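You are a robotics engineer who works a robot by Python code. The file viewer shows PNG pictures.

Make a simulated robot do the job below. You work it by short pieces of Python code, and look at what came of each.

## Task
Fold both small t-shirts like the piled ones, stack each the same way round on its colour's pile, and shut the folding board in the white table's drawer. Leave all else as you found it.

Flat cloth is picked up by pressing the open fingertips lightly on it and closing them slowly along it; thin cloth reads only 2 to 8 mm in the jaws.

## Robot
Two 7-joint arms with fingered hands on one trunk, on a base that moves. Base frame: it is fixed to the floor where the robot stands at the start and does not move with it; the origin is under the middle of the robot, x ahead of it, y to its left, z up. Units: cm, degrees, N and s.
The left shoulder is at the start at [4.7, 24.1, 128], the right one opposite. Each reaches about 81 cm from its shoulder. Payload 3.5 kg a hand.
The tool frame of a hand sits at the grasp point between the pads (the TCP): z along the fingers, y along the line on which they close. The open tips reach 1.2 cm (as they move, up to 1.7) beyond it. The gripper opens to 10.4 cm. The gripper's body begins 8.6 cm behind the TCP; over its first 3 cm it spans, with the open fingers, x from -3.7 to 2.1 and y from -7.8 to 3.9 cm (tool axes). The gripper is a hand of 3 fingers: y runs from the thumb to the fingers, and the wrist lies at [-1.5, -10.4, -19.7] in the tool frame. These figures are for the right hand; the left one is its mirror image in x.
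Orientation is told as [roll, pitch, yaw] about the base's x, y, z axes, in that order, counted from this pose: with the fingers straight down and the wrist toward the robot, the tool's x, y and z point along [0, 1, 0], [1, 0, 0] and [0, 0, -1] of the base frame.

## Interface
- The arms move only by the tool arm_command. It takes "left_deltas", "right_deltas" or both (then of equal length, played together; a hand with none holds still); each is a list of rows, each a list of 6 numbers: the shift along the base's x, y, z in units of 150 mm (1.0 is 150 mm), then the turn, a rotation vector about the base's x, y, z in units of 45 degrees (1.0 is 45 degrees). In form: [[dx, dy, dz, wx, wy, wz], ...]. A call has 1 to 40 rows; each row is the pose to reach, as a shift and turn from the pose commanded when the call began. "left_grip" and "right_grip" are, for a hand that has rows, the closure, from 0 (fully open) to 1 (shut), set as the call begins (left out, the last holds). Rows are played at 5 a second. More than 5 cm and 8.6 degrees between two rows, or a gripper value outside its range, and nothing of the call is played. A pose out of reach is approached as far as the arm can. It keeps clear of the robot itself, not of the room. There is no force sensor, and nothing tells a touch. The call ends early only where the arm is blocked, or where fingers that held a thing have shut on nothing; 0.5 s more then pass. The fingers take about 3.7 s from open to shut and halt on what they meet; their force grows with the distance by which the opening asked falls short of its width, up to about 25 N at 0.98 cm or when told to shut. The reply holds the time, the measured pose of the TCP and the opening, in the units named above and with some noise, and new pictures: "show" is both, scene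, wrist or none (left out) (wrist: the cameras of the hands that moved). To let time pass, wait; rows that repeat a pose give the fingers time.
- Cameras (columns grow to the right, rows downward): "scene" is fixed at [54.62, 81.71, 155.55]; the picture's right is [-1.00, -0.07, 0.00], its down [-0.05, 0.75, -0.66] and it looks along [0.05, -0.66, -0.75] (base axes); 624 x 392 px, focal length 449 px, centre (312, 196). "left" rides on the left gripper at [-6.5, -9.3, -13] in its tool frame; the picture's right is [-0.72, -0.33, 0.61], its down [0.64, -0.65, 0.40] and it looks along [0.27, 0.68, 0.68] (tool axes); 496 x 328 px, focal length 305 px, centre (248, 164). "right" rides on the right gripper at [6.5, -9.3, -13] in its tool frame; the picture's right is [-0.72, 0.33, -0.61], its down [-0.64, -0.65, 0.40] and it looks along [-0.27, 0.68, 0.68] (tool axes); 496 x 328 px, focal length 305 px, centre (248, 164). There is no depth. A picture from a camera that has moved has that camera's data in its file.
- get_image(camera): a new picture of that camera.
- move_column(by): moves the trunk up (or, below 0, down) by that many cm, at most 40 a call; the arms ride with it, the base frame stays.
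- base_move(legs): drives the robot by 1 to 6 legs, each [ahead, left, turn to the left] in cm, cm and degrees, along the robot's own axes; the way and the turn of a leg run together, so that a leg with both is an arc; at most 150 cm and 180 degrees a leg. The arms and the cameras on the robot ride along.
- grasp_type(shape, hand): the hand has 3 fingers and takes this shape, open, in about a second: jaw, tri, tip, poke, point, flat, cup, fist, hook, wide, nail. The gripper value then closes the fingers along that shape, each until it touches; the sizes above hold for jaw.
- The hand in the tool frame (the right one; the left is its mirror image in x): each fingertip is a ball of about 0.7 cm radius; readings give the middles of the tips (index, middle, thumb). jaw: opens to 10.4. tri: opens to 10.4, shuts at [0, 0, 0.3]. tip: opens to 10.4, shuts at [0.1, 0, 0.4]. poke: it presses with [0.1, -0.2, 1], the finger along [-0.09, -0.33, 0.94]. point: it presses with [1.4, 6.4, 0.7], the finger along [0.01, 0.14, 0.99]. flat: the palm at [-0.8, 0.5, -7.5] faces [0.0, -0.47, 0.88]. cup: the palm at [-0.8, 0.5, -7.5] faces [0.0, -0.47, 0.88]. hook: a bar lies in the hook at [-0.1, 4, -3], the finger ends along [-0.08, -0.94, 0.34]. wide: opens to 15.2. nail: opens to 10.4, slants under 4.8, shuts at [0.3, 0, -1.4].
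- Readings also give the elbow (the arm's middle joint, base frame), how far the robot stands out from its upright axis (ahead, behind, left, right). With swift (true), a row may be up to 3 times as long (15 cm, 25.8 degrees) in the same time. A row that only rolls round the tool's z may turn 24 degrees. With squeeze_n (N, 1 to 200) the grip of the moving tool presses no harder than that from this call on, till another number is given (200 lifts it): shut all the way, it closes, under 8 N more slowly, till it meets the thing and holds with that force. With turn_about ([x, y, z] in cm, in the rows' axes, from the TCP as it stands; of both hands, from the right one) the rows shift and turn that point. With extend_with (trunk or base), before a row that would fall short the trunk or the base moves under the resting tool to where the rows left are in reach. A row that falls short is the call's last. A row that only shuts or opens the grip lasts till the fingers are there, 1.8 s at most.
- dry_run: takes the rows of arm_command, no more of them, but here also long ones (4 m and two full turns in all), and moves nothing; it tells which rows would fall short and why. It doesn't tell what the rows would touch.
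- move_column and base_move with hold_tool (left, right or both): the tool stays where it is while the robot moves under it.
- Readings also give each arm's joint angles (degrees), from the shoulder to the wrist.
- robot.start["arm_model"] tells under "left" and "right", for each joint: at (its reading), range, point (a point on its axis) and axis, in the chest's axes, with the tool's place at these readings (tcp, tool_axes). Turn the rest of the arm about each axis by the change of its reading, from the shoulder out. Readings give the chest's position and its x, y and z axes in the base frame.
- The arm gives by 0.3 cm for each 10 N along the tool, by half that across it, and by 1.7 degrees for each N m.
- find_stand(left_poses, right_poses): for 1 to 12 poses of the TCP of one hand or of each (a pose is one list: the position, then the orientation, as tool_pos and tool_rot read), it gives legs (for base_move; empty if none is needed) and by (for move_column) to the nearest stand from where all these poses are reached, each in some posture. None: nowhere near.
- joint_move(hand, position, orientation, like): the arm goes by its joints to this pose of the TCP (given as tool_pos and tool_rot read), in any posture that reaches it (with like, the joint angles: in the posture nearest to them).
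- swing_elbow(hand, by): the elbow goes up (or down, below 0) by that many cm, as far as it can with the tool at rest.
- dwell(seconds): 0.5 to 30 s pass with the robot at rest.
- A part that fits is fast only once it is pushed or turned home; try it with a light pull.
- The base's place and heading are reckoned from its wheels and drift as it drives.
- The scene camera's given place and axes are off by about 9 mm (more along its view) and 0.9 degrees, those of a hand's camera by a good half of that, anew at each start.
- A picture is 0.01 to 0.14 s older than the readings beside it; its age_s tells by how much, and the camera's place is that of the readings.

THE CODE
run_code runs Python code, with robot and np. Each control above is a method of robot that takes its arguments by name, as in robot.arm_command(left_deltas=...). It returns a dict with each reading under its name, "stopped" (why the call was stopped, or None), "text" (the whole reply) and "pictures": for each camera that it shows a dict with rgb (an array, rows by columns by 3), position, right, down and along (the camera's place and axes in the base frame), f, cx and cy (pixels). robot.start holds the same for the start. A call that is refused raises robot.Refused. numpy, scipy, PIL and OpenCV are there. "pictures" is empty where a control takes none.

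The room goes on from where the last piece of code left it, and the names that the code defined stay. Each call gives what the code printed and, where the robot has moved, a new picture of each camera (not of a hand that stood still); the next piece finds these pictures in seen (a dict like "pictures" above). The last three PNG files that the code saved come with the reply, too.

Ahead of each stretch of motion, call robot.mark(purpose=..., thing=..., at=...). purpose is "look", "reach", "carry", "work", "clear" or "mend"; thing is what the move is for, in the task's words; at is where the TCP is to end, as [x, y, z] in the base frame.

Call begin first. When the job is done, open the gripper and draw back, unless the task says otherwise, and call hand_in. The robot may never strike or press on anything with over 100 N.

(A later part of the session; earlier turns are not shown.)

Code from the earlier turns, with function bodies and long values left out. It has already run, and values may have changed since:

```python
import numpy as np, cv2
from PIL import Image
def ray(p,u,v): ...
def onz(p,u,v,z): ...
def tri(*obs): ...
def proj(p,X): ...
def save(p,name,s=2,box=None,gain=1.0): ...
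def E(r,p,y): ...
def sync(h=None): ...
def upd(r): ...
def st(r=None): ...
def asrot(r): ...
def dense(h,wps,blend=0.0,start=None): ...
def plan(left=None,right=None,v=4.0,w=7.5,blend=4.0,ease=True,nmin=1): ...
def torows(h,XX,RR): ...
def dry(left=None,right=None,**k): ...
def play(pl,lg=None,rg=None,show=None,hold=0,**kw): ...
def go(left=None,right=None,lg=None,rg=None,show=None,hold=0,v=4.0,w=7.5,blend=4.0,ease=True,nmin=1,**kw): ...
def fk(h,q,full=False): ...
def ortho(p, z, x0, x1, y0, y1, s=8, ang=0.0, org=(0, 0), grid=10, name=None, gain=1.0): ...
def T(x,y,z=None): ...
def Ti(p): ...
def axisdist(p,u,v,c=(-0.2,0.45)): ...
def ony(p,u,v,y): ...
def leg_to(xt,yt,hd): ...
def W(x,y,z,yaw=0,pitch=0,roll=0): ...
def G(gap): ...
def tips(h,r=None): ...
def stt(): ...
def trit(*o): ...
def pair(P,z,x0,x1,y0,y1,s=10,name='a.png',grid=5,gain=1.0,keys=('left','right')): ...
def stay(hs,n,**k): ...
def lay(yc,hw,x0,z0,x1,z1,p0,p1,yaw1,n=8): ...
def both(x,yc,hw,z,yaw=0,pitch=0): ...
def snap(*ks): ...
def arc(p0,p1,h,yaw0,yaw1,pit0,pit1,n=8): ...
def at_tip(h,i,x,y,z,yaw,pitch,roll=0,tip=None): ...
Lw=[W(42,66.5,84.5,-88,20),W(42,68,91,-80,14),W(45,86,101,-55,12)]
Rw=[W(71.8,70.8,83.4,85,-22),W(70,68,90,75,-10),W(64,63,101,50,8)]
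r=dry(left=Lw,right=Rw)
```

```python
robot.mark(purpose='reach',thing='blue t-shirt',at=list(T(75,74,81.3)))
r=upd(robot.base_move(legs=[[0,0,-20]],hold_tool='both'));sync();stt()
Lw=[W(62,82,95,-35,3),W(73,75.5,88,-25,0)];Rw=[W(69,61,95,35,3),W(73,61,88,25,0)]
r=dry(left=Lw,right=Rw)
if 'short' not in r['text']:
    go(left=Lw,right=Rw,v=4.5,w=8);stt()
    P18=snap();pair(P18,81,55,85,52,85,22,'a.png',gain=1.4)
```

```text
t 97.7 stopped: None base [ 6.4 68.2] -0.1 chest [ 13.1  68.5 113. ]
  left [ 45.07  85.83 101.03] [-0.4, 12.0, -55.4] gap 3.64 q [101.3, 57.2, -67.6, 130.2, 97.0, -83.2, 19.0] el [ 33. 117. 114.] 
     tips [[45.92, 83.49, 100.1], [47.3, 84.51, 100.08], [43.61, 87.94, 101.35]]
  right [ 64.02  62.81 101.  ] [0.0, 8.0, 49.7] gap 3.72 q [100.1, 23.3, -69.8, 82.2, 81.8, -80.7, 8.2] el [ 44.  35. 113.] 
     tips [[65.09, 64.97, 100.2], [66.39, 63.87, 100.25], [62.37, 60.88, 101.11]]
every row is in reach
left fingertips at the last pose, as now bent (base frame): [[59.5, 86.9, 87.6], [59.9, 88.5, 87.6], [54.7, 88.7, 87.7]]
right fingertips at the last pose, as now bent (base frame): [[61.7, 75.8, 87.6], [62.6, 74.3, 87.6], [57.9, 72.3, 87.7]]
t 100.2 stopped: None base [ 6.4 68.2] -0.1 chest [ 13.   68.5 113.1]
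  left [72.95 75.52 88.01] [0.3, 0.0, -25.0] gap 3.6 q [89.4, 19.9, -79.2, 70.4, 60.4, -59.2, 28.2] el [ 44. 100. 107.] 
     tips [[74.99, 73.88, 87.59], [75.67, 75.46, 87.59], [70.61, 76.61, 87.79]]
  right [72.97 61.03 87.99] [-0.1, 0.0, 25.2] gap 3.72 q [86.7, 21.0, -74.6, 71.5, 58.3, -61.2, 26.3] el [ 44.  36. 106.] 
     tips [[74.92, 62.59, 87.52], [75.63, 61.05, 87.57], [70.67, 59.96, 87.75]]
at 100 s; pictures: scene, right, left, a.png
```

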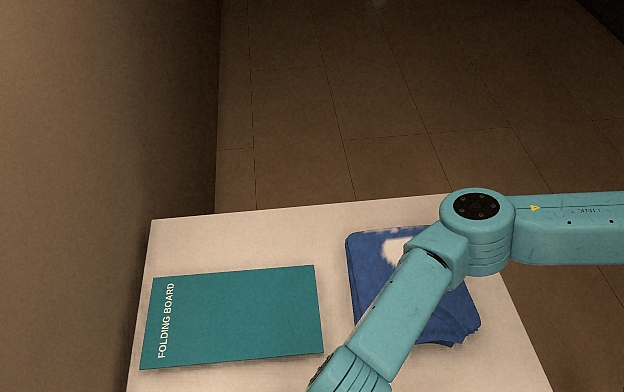

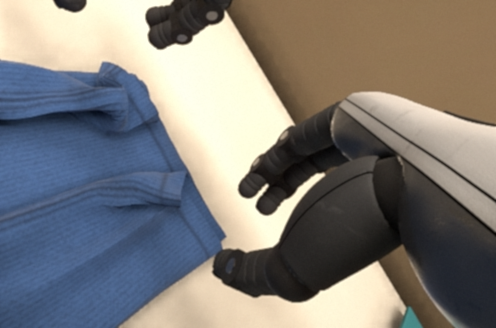

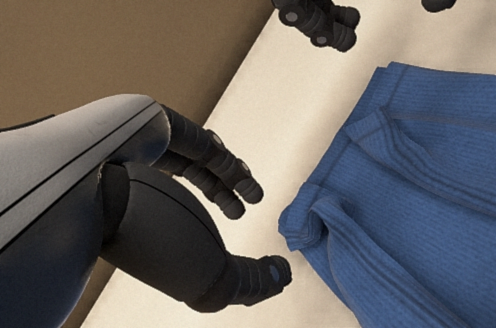

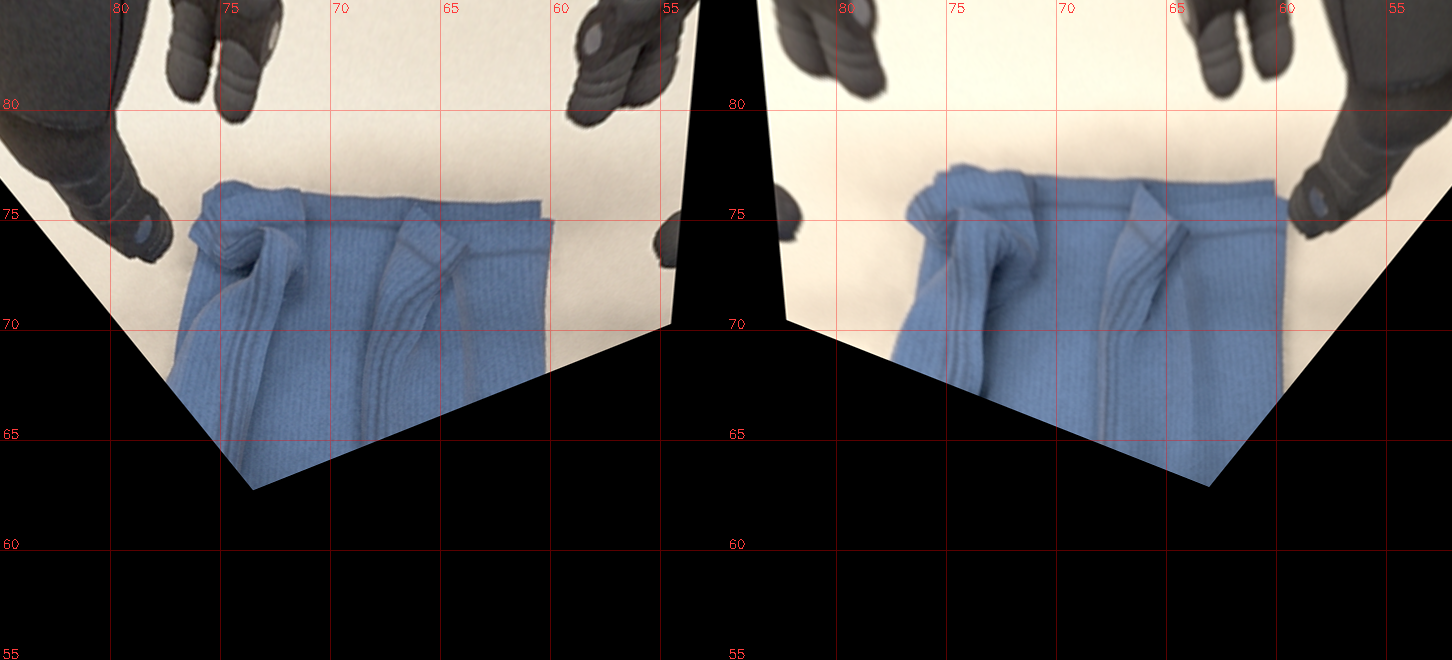

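```python
Lw=[W(75.2,73.9,84.5,-25,0),W(75.2,73.9,81.05,-25,0)];Rw=[W(74.9,62.5,84.5,25,0),W(74.9,62.5,81.05,25,0)]
r=dry(left=Lw,right=Rw)
if 'short' not in r['text']:
    robot.mark(purpose='reach',thing='blue t-shirt',at=list(Lw[-1][0]))
    go(left=Lw,right=Rw,v=[3,3,1.3],blend=2);stt()
    Pa=snap()
    go(left=[W(74.0,74.3,81.05,-25,0)],right=[W(73.7,62.1,81.05,25,0)],lg=1,rg=1,nmin=6,ease=False,hold=3);stt()
    Pb=snap()
    def quad(*Ps,g=1.6,s=1.5,name='a.png'):
        a=np.vstack([np.hstack([p['left']['rgb'],p['right']['rgb']]) for p in Ps]);save(a,name,s,gain=g)
    quad(Pa,Pb)
```

```text
every row is in reach
left fingertips at the last pose, as now bent (base frame): [[62.0, 85.7, 80.6], [62.4, 87.4, 80.6], [57.2, 87.5, 80.7]]
right fingertips at the last pose, as now bent (base frame): [[63.3, 77.6, 80.7], [64.2, 76.2, 80.6], [59.5, 74.1, 80.8]]
t 101.9 stopped: None base [ 6.4 68.2] -0.1 chest [ 12.9  68.5 113. ]
  left [75.15 73.88 81.44] [0.3, 0.0, -25.0] gap 3.64 q [84.0, 11.4, -79.6, 54.0, 59.2, -50.5, 21.6] el [ 44.  96. 104.] 
     tips [[77.18, 72.24, 81.02], [77.87, 73.82, 81.02], [72.87, 74.95, 81.1]]
  right [74.86 62.49 81.41] [-0.1, 0.0, 25.3] gap 3.56 q [82.6, 13.7, -77.3, 56.9, 57.6, -51.7, 21.5] el [ 44.  40. 104.] 
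     tips [[76.58, 63.95, 81.17], [77.41, 62.46, 81.13], [72.8, 61.43, 81.17]]
t 104.4 stopped: None base [ 6.4 68.2] -0.1 chest [ 13.   68.5 113. ]
  left [74.08 74.25 81.51] [0.1, -0.2, -25.1] gap 0.0 q [83.4, 14.4, -79.8, 60.1, 57.3, -51.5, 25.0] el [ 44.  97. 104.] 
     tips [[74.25, 73.53, 81.0], [74.79, 75.27, 81.07], [73.06, 74.69, 81.2]]
  right [73.73 62.1  81.33] [0.0, -0.2, 25.2] gap 0.56 q [81.8, 16.7, -77.5, 63.0, 55.5, -52.7, 25.0] el [ 43.  39. 103.] 
     tips [[74.28, 63.25, 81.08], [74.83, 61.51, 81.06], [73.2, 62.23, 81.19]]
at 105 s; pictures: scene, right, left, a.png
```

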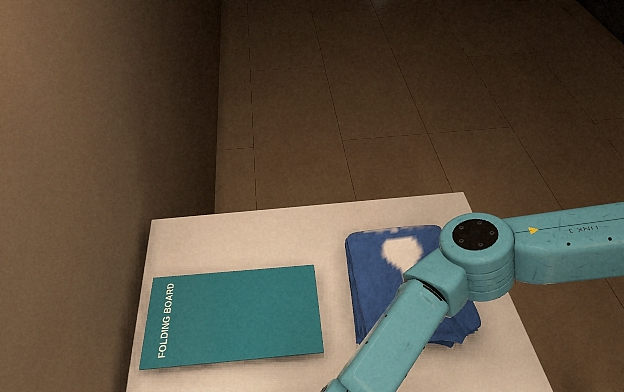

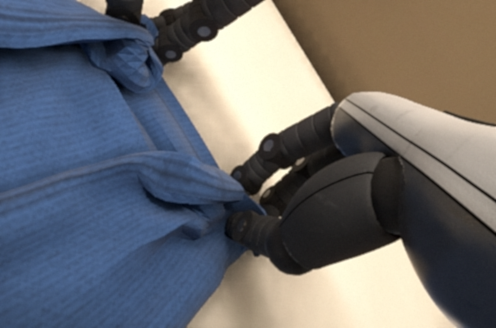

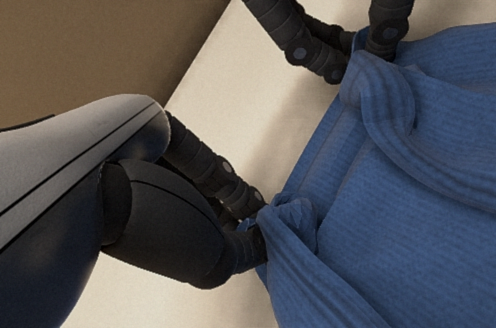

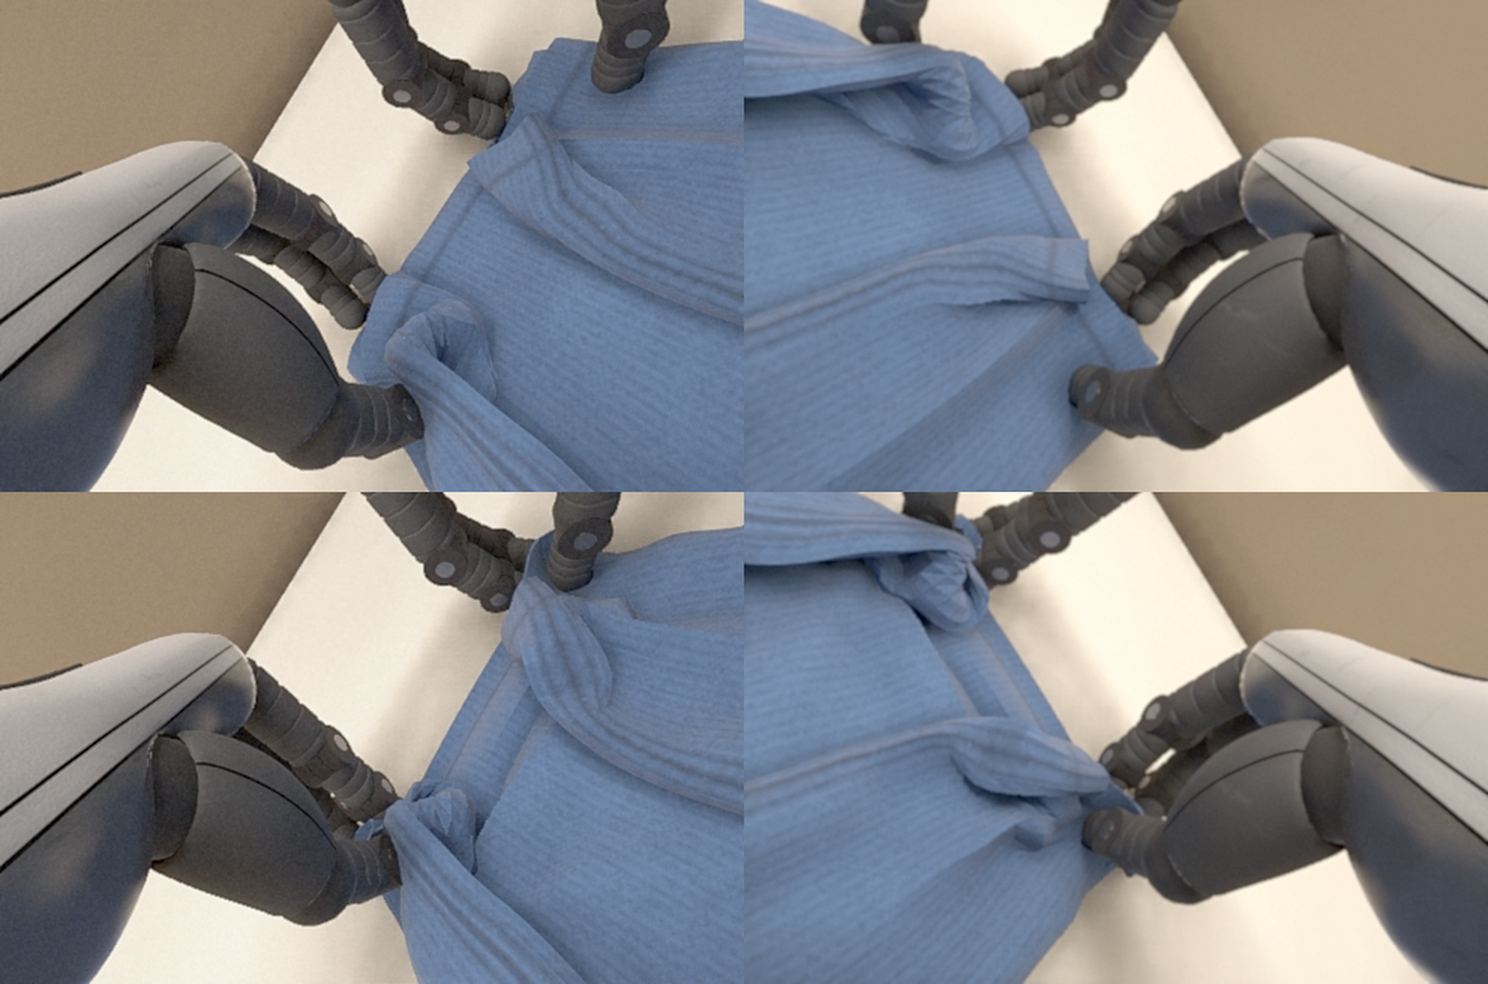

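```python
def hemarc(angs,dx=0):
    Lw=[];Rw=[]
    for a in angs:
        u=(1-np.cos(np.radians(a)))/2;z=81.2+u*2.8+18.3*np.sin(np.radians(a))
        Lw.append(W(74.0+(35.85-74.0)*u+dx,74.3+(78.1-74.3)*u,z,-25-8*u,-22*u))
        Rw.append(W(73.7+(34.15-73.7)*u+dx,62.1+(66.0-62.1)*u,z,25-8*u,-22*u))
    return Lw,Rw
Lw,Rw=hemarc([12,25,38,50,62])
r=dry(left=Lw,right=Rw)
if 'short' not in r['text']:
    robot.mark(purpose='work',thing='blue t-shirt',at=list(T(35.85,78.1,84)))
    go(left=Lw,right=Rw,v=2.5,blend=2);stt()
```

```text
every row is in reach
left fingertips at the last pose, as now bent (base frame): [[48.7, 85.4, 97.7], [48.9, 87.3, 97.7], [47.3, 86.4, 97.7]]
right fingertips at the last pose, as now bent (base frame): [[49.7, 75.5, 98.0], [51.3, 73.7, 97.8], [49.5, 74.1, 98.1]]
t 107.3 stopped: None base [ 6.4 68.2] -0.1 chest [ 13.1  68.5 112.9]
  left [63.88 75.35 98.06] [0.2, -5.7, -27.0] gap 0.0 q [95.5, 33.1, -74.8, 104.5, 58.7, -71.5, 44.8] el [ 42. 107. 110.] 
     tips [[63.98, 74.53, 97.55], [64.41, 75.93, 97.59], [62.91, 75.79, 97.69]]
  right [63.21 63.08 98.16] [0.1, -5.9, 23.0] gap 0.08 q [93.7, 30.6, -72.5, 106.4, 54.2, -77.2, 51.1] el [ 42.  32. 110.] 
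     tips [[63.56, 63.99, 97.75], [64.34, 62.3, 97.87], [62.98, 62.83, 98.07]]
at 107 s; pictures: scene, right, left
```

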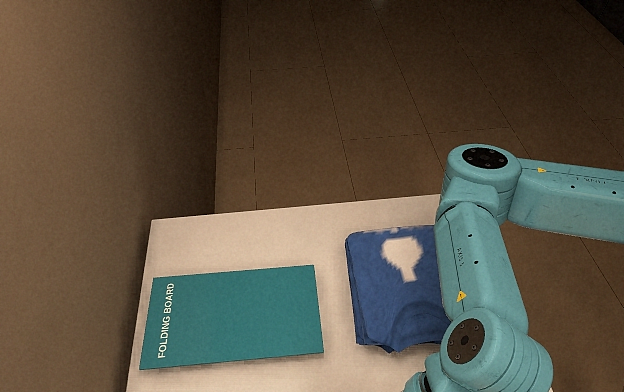

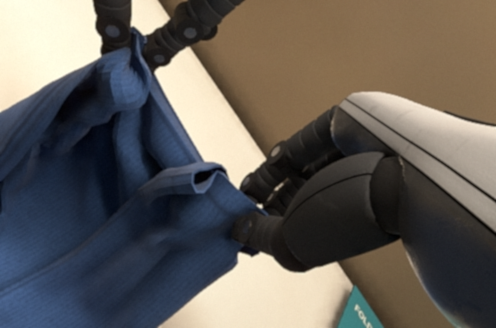

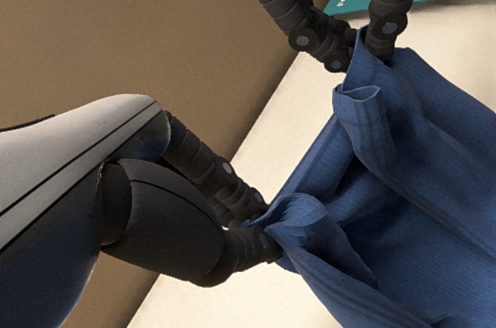

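```python
r=upd(robot.base_move(legs=[[-18,1.8,0]]));sync();stt()
Lw,Rw=hemarc([135,150])
r=dry(left=Lw,right=Rw)
if 'short' not in r['text']:
    go(left=Lw,right=Rw,v=2.3,blend=2);stt()
    P19=snap();pair(P19,81,22,65,52,92,17,'a.png',gain=1.5)
```

```text
t 109.4 stopped: None base [-11.9  69.9] 0.3 chest [ -4.7  70.2 112.9]
  left [46.06 76.97 98.11] [0.2, -5.7, -27.1] gap 0.0 q [95.6, 33.0, -74.8, 104.4, 58.8, -71.6, 44.7] el [ 24. 109. 111.] 
     tips [[46.17, 76.16, 97.6], [46.6, 77.56, 97.64], [45.09, 77.42, 97.74]]
  right [45.39 64.75 98.18] [0.1, -5.9, 23.0] gap 0.08 q [93.6, 30.6, -72.5, 106.3, 54.2, -77.2, 51.0] el [ 25.  33. 110.] 
     tips [[45.74, 65.66, 97.77], [46.53, 63.97, 97.89], [45.17, 64.5, 98.09]]
every row is in reach
left fingertips at the last pose, as now bent (base frame): [[23.2, 83.0, 92.6], [23.5, 84.4, 92.5], [22.0, 84.0, 92.3]]
right fingertips at the last pose, as now bent (base frame): [[24.0, 72.5, 92.8], [24.9, 70.9, 92.8], [23.5, 71.3, 92.7]]
t 111.5 stopped: None base [-11.7  70.3] 0.3 chest [ -4.7  70.2 112.9]
  left [38.41 77.81 92.91] [0.1, -20.3, -32.3] gap 0.0 q [78.8, 47.9, -75.6, 131.8, 31.0, -61.5, 57.8] el [ 18. 115. 105.] 
     tips [[38.54, 76.93, 92.54], [39.09, 78.28, 92.51], [37.59, 78.27, 92.28]]
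  right [36.8  65.75 92.96] [0.3, -20.5, 17.3] gap 0.08 q [81.2, 34.3, -81.1, 134.7, 19.9, -87.3, 77.1] el [ 22.  32. 104.] 
     tips [[37.31, 66.64, 92.73], [37.9, 64.88, 92.87], [36.59, 65.53, 92.79]]
at 112 s; pictures: scene, right, left, a.png
```

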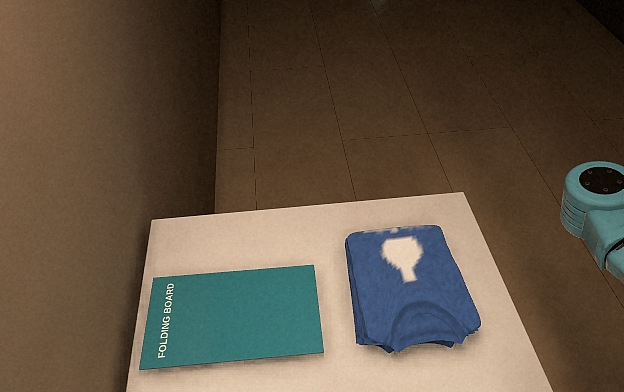

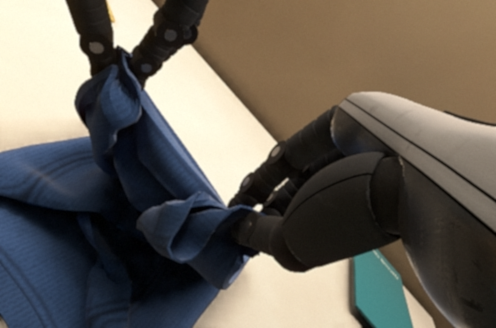

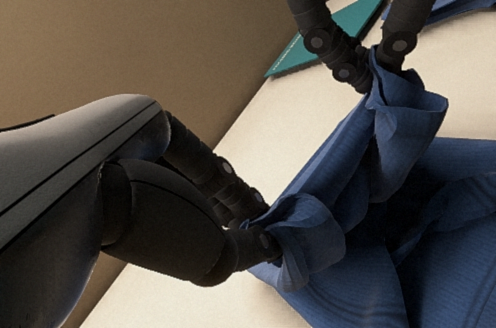

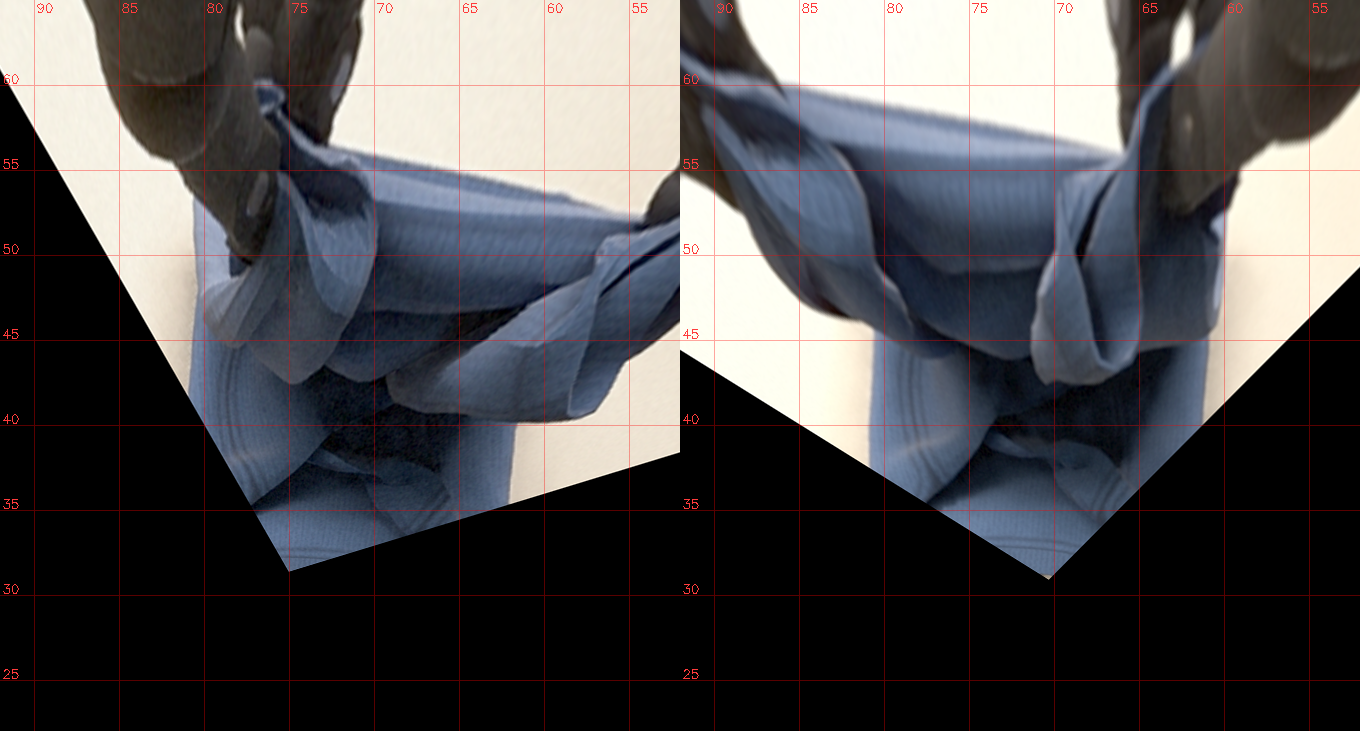

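```python
Lw=[W(36.7,77.5,88.5,-31,-24),W(36.2,77.4,83.6,-30,-25)];Rw=[W(35.3,65.4,88.5,19,-24),W(35.0,65.3,83.6,20,-25)]
r=dry(left=Lw,right=Rw)
if 'short' not in r['text']:
    go(left=Lw,right=Rw,v=2,blend=2);stt()
    P20=snap();pair(P20,81.5,22,65,52,92,17,'a.png',gain=1.5)
```

```text
every row is in reach
left fingertips at the last pose, as now bent (base frame): [[21.2, 82.1, 83.3], [21.5, 83.5, 83.2], [20.0, 83.1, 82.8]]
right fingertips at the last pose, as now bent (base frame): [[22.3, 71.8, 83.5], [23.3, 70.2, 83.5], [21.8, 70.6, 83.3]]
t 115.0 stopped: None base [-11.7  70.3] 0.3 chest [ -4.7  70.2 113. ]
  left [36.24 77.39 83.62] [-0.3, -24.8, -29.9] gap 0.0 q [60.3, 47.5, -80.2, 130.2, 1.5, -55.7, 67.2] el [ 14. 115.  98.] 
     tips [[36.42, 76.49, 83.3], [36.93, 77.87, 83.24], [35.45, 77.79, 82.92]]
  right [35.11 65.29 83.58] [-0.2, -24.9, 19.9] gap 0.0 q [68.0, 38.0, -92.4, 131.8, -5.8, -76.7, 81.9] el [19. 30. 98.] 
     tips [[35.7, 66.04, 83.51], [36.25, 64.47, 83.56], [34.99, 65.04, 83.37]]
at 115 s; pictures: scene, right, left, a.png
```

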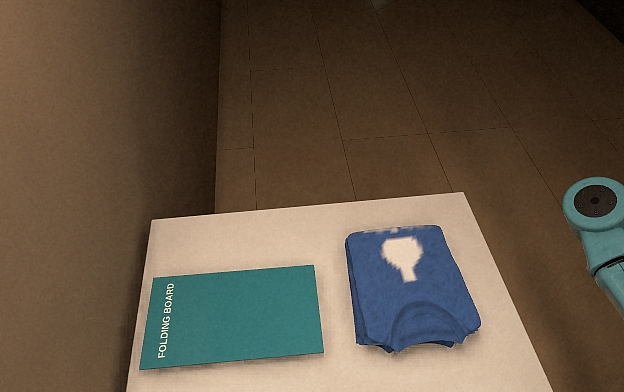

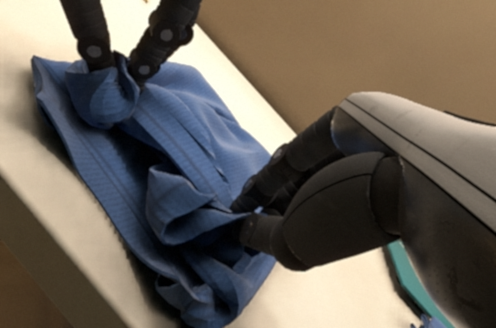

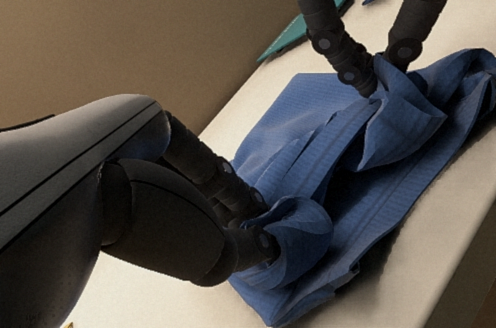

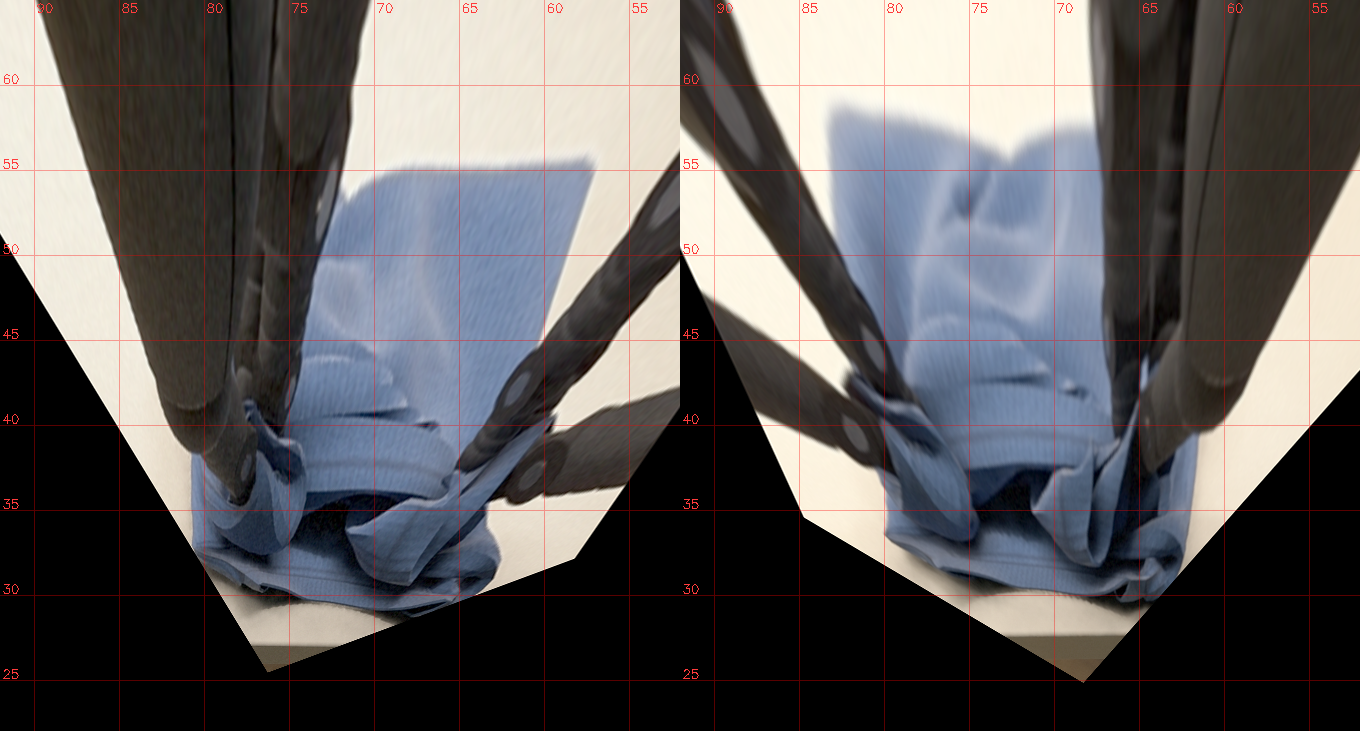

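```python
Lw=[W(33.5,77.2,84.2,-30,-18),W(33.5,78,89,-28,-5),W(35,80,95,-25,10)];Rw=[W(32.3,65.4,84.2,20,-18),W(32.5,64.5,89,20,-5),W(34,62.5,95,20,10)]
r=dry(left=Lw,right=Rw)
if 'short' not in r['text']:
    robot.mark(purpose='clear',thing='blue t-shirt',at=list(Lw[-1][0]))
    stay(['left','right'],1,lg=G(4),rg=G(4))
    go(left=Lw,right=Rw,v=[1.5,3,4,4],blend=2);stt()
    P21=snap();pair(P21,82,22,62,54,88,21,'a.png',gain=1.5)
```

```text
every row is in reach
left fingertips at the last pose, as now bent (base frame): [[19.3, 84.5, 94.4], [19.4, 85.9, 94.4], [18.0, 85.4, 94.9]]
right fingertips at the last pose, as now bent (base frame): [[21.8, 68.6, 94.4], [22.7, 67.1, 94.4], [21.3, 67.5, 94.9]]
t 118.8 stopped: None base [-11.7  70.3] 0.3 chest [ -4.7  70.2 113. ]
  left [35.06 80.   94.98] [-0.2, 9.9, -25.0] gap 4.12 q [90.9, 37.2, -70.6, 120.2, 67.1, -89.4, 53.4] el [ 22. 110. 109.] 
     tips [[37.17, 78.26, 94.11], [37.87, 79.93, 94.15], [32.51, 81.18, 95.24]]
  right [34.08 62.51 95.  ] [-0.2, 10.1, 19.8] gap 4.04 q [91.9, 33.0, -72.0, 121.3, 65.0, -93.7, 63.1] el [ 24.  32. 109.] 
     tips [[36.4, 64.0, 94.26], [36.93, 62.33, 94.16], [31.47, 61.55, 95.2]]
at 119 s; pictures: scene, right, left, a.png
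```

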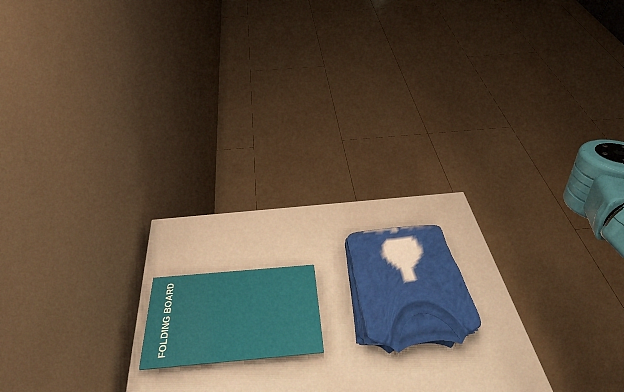

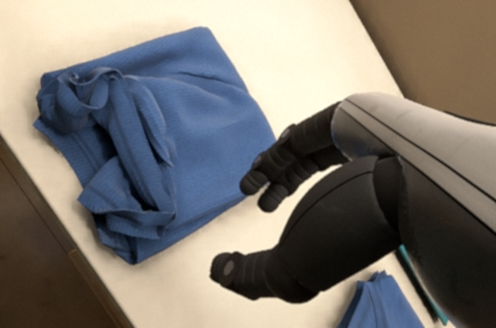

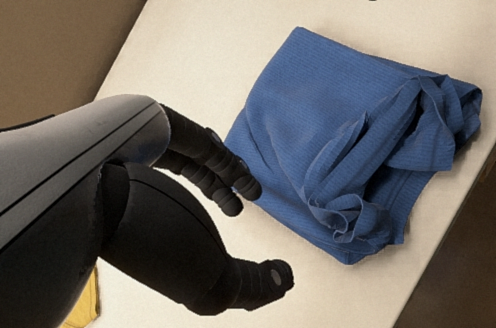

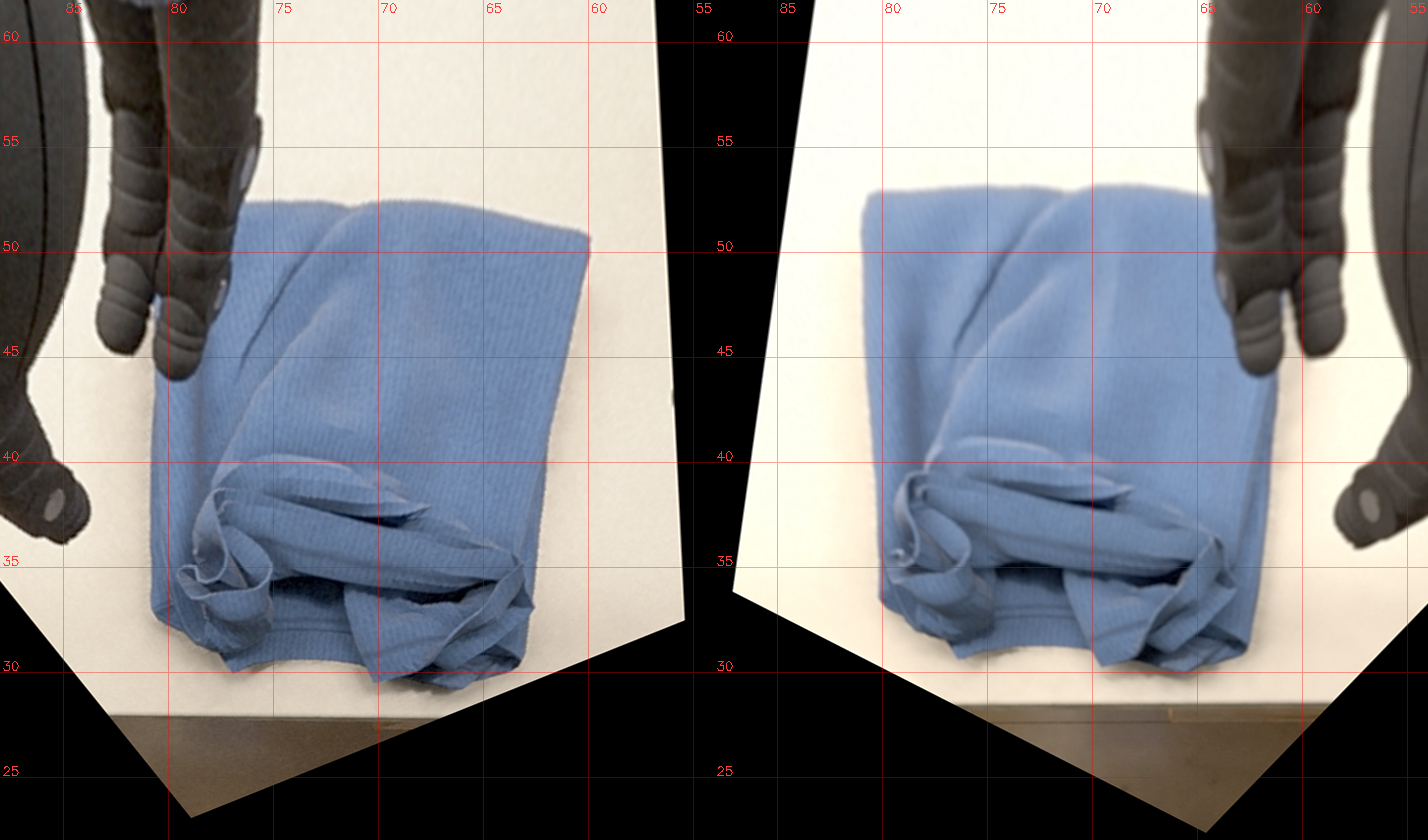

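```python
save(P21['left'],'a.png',6,(280,50,496,280),gain=1.7);save(P21['right'],'b.png',6,(20,50,210,280),gain=1.5)
```

```text
at 119 s; pictures: a.png, b.png
```

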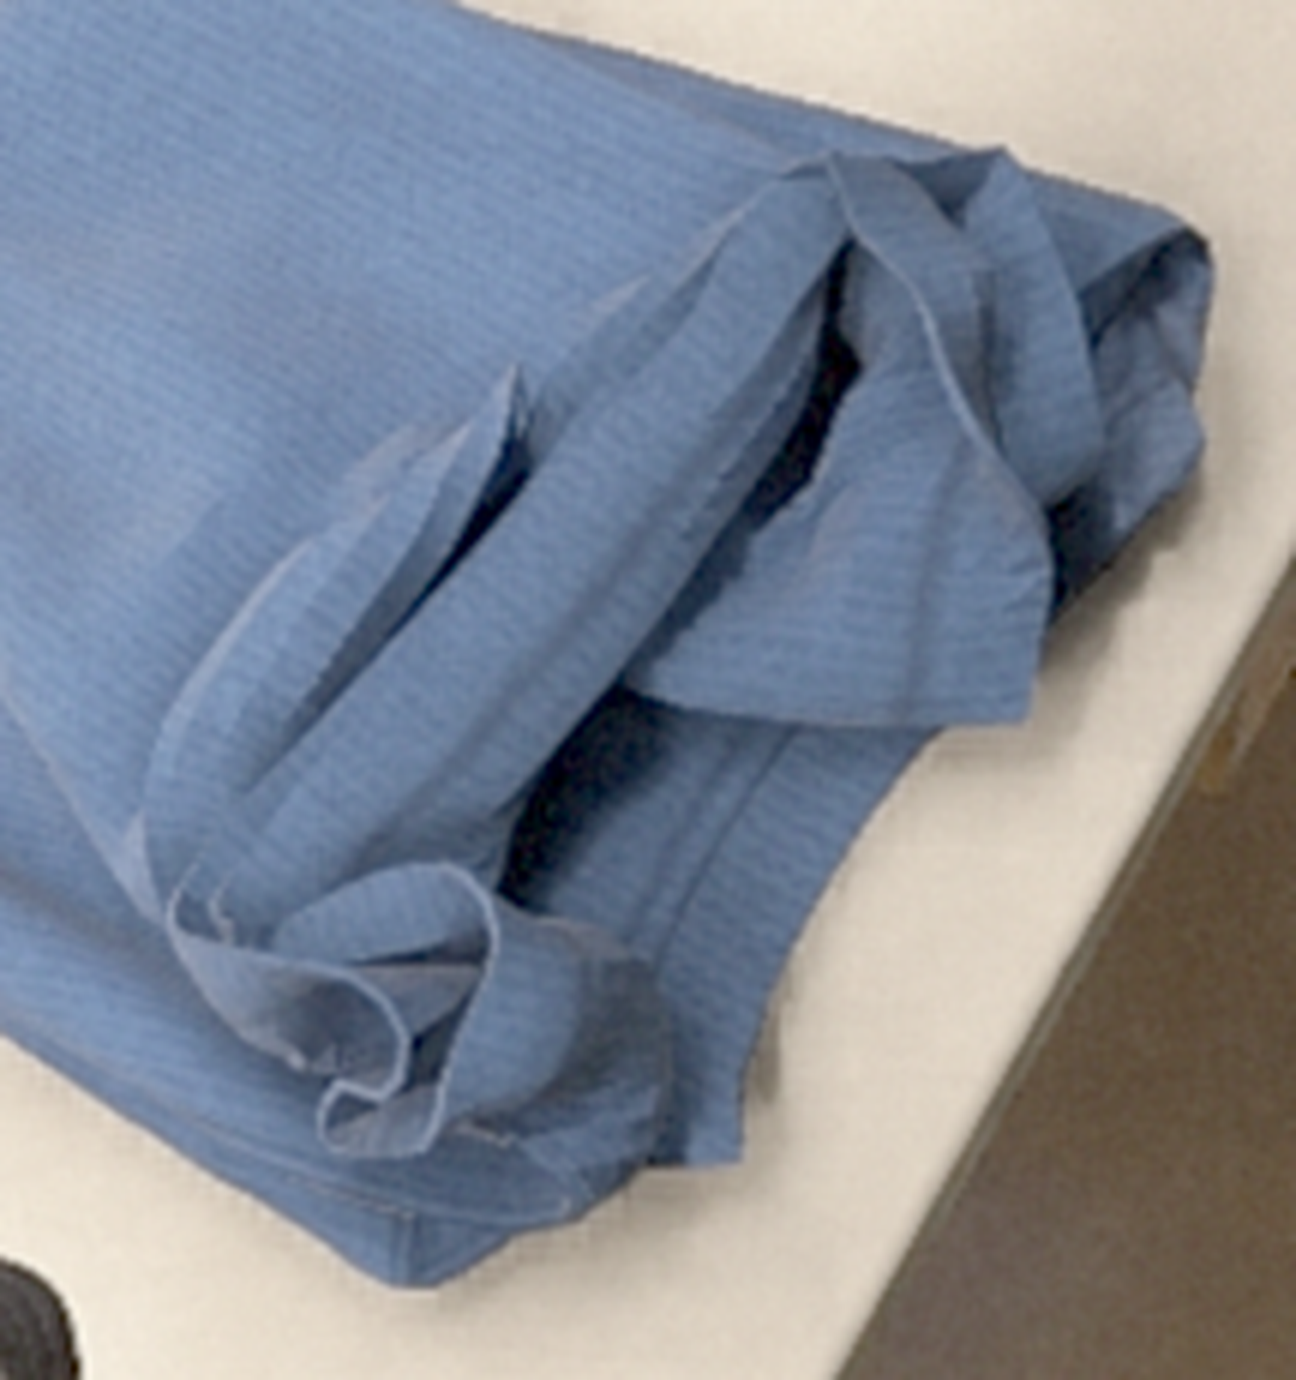

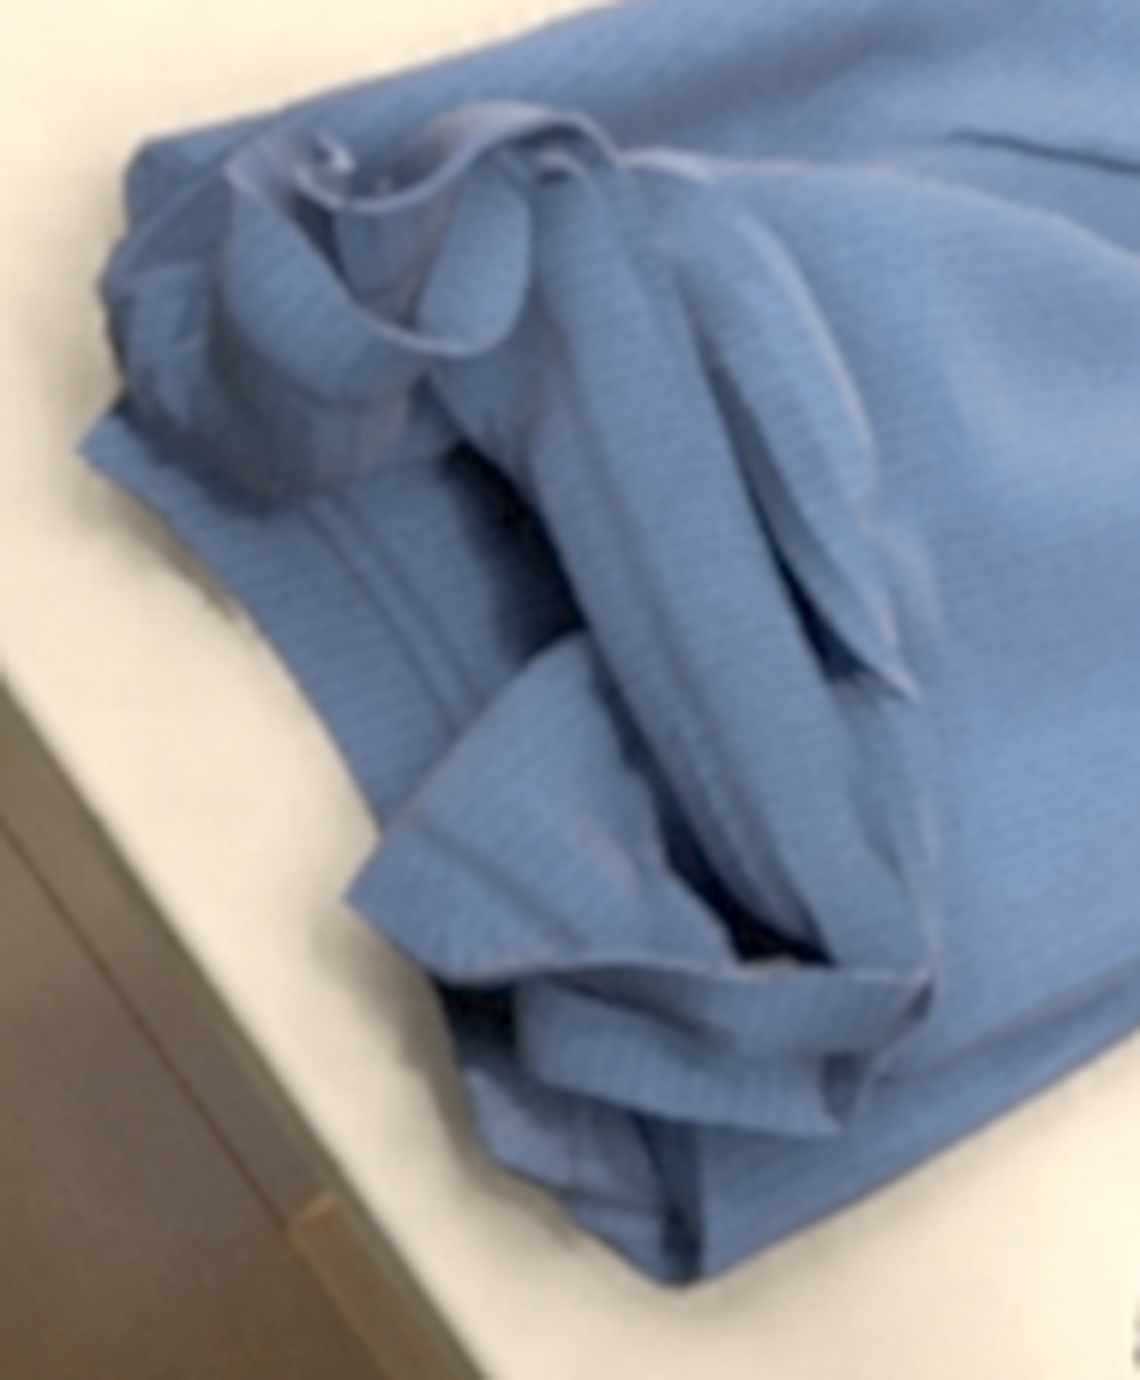

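```python
a,b=P21['left'],P21['right']
for n,(u1,v1,u2,v2) in dict(pleat=(366,111,172,166),crumple=(354,194,95,108),rpeak=(419,76,175,215),flapcorner=(451,170,78,200),lneck=(403,244,33,125),lsh=(349,264,43,74),rsh=(481,91,133,264),lcr2=(309,203,112,69)).items():
    print(n,trit((a,u1,v1),(b,u2,v2)))
```

```text
pleat (array([37.48, 68.05, 83.79]), [0.34, 0.34])
crumple (array([34.59, 75.21, 84.15]), [0.13, 0.13])
rpeak (array([34.67, 64.37, 84.75]), [0.5, 0.5])
flapcorner (array([30.09, 69.71, 80.6 ]), [0.44, 0.44])
lneck (array([30.52, 76.9 , 80.58]), [0.37, 0.37])
lsh (array([33.39, 80.7 , 80.87]), [0.34, 0.34])
rsh (array([30.87, 62.6 , 80.6 ]), [0.41, 0.41])
lcr2 (array([37.44, 77.65, 84.77]), [0.15, 0.15])
at 119 s; pictures: none, as the robot has not moved
```

```python
for n,(u1,v1,u2,v2) in dict(l1=(334,236,73,72),l2=(350,241,58,78),l3=(347,222,80,84),l4=(361,205,80,106),r2=(436,104,140,212),r3=(454,140,97,212),r4=(447,75,159,238)).items():
    print(n,trit((a,u1,v1),(b,u2,v2)))
```

```text
l1 (array([34.92, 79.1 , 83.08]), [0.3, 0.3])
l2 (array([33.46, 78.74, 83.52]), [0.31, 0.31])
l3 (array([34.31, 77.47, 84.18]), [0.43, 0.43])
l4 (array([33.67, 75.77, 84.16]), [0.13, 0.13])
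r2 (array([32.63, 66.13, 84.26]), [0.46, 0.46])
r3 (array([30.51, 67.92, 82.53]), [0.32, 0.32])
r4 (array([32.95, 63.47, 83.88]), [0.38, 0.38])
at 119 s; pictures: none, as the robot has not moved
```

```python
Lw=[W(34.3,79.2,88,-12,0),W(34.3,79.2,83.1,-12,0)];Rw=[W(33.9,64.1,88,20,0),W(33.9,64.1,83.4,20,0)]
r=dry(left=Lw,right=Rw)
if 'short' not in r['text']:
    robot.mark(purpose='mend',thing='blue t-shirt',at=list(Lw[-1][0]))
    go(left=Lw,right=Rw,v=[3,2.5,1.2],blend=2,lg=G(2.6),rg=G(3.2));stt()
    Pa=snap()
    stay(['left','right'],1,lg=1,rg=1);stt()
    Pb=snap();quad(Pa,Pb)
```

```text
every row is in reach
left fingertips at the last pose, as now bent (base frame): [[21.3, 83.6, 82.7], [21.3, 85.3, 82.7], [15.8, 84.3, 82.8]]
right fingertips at the last pose, as now bent (base frame): [[23.1, 71.3, 83.1], [24.0, 69.8, 83.1], [18.7, 67.9, 83.1]]
t 120.8 stopped: None base [-11.7  70.3] 0.3 chest [ -4.7  70.2 113. ]
  left [34.4  79.19 83.03] [-0.1, 0.0, -12.1] gap 2.56 q [75.5, 37.7, -83.5, 126.7, 32.3, -84.3, 75.2] el [ 20. 111. 102.] 
     tips [[36.26, 78.25, 82.63], [36.55, 79.79, 82.63], [32.41, 79.65, 82.69]]
  right [33.95 64.13 83.4 ] [0.1, 0.1, 19.9] gap 3.16 q [77.0, 34.9, -84.3, 125.6, 34.3, -81.3, 70.4] el [ 21.  31. 102.] 
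     tips [[35.97, 65.46, 82.91], [36.58, 63.89, 82.98], [31.72, 63.29, 83.09]]
t 123.0 stopped: None base [-11.7  70.3] 0.3 chest [ -4.7  70.2 113. ]
  left [34.41 79.19 83.05] [-0.2, 0.0, -12.1] gap 0.0 q [75.5, 37.7, -83.5, 126.8, 32.3, -84.3, 75.2] el [ 20. 111. 102.] 
     tips [[34.7, 78.56, 82.6], [34.09, 80.31, 82.94], [33.9, 79.4, 82.7]]
  right [33.96 64.13 83.42] [0.1, 0.1, 19.9] gap 0.0 q [77.0, 34.9, -84.2, 125.6, 34.4, -81.3, 70.4] el [ 21.  31. 102.] 
     tips [[33.96, 64.85, 83.06], [34.07, 63.17, 83.25], [33.25, 63.79, 83.2]]
at 123 s; pictures: scene, right, left, a.png
```

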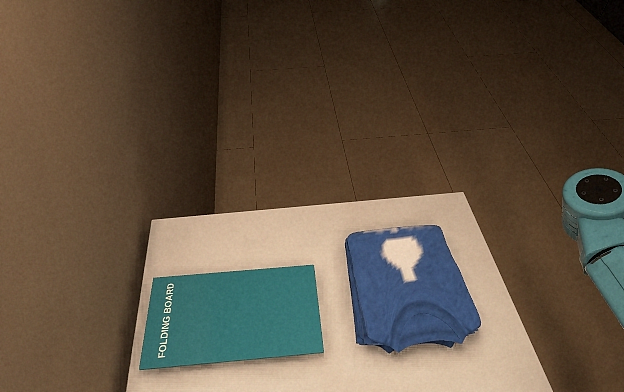

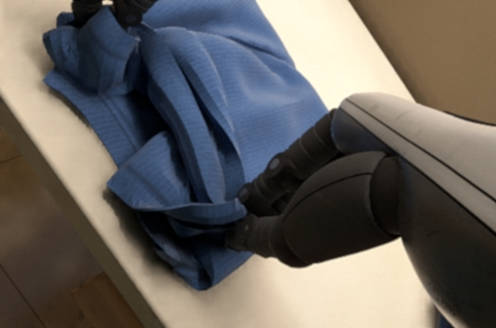

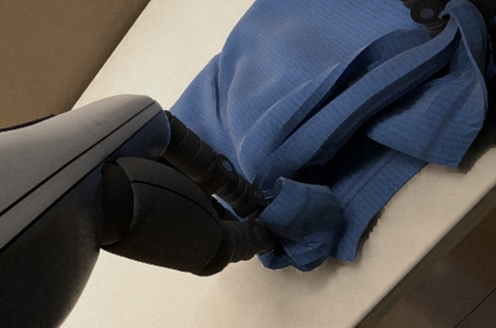

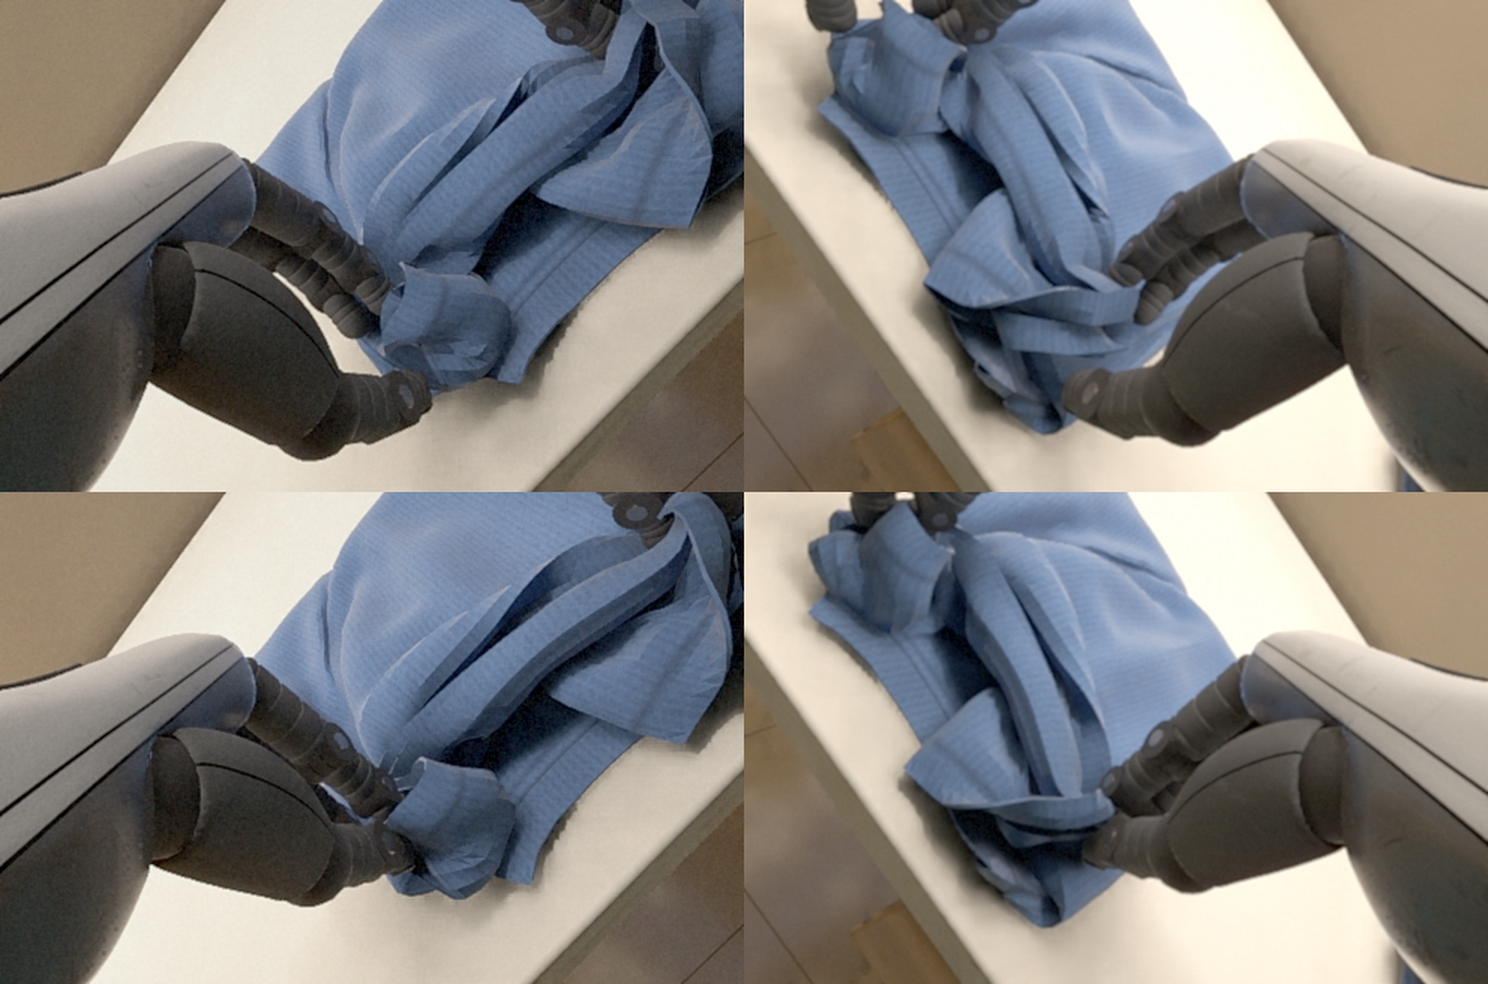

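```python
Lw=[W(36,79.3,89,-14,-3),W(41,79.2,95.5,-16,-5)];Rw=[W(35.6,63.5,89,20,-3),W(40.6,62.7,95.5,18,-5)]
robot.mark(purpose='mend',thing='blue t-shirt',at=list(T(54,79,101)))
go(left=Lw,right=Rw,v=2.2,blend=3);stt()
Pa=snap();quad(Pa)
```

```text
t 125.3 stopped: None base [-11.7  70.3] 0.3 chest [ -4.7  70.2 112.9]
  left [41.11 79.21 95.5 ] [0.0, -5.1, -15.9] gap 0.0 q [89.3, 36.9, -72.7, 119.4, 48.9, -83.7, 62.1] el [ 23. 110. 108.] 
     tips [[41.39, 78.56, 95.09], [40.87, 80.35, 95.34], [40.77, 79.4, 95.21]]
  right [40.69 62.65 95.5 ] [-0.2, -4.6, 18.0] gap 0.0 q [90.1, 35.4, -73.6, 119.2, 49.6, -83.6, 61.9] el [ 23.  31. 108.] 
     tips [[40.75, 63.38, 95.16], [40.79, 61.69, 95.32], [39.99, 62.34, 95.22]]
at 126 s; pictures: scene, right, left, a.png
```

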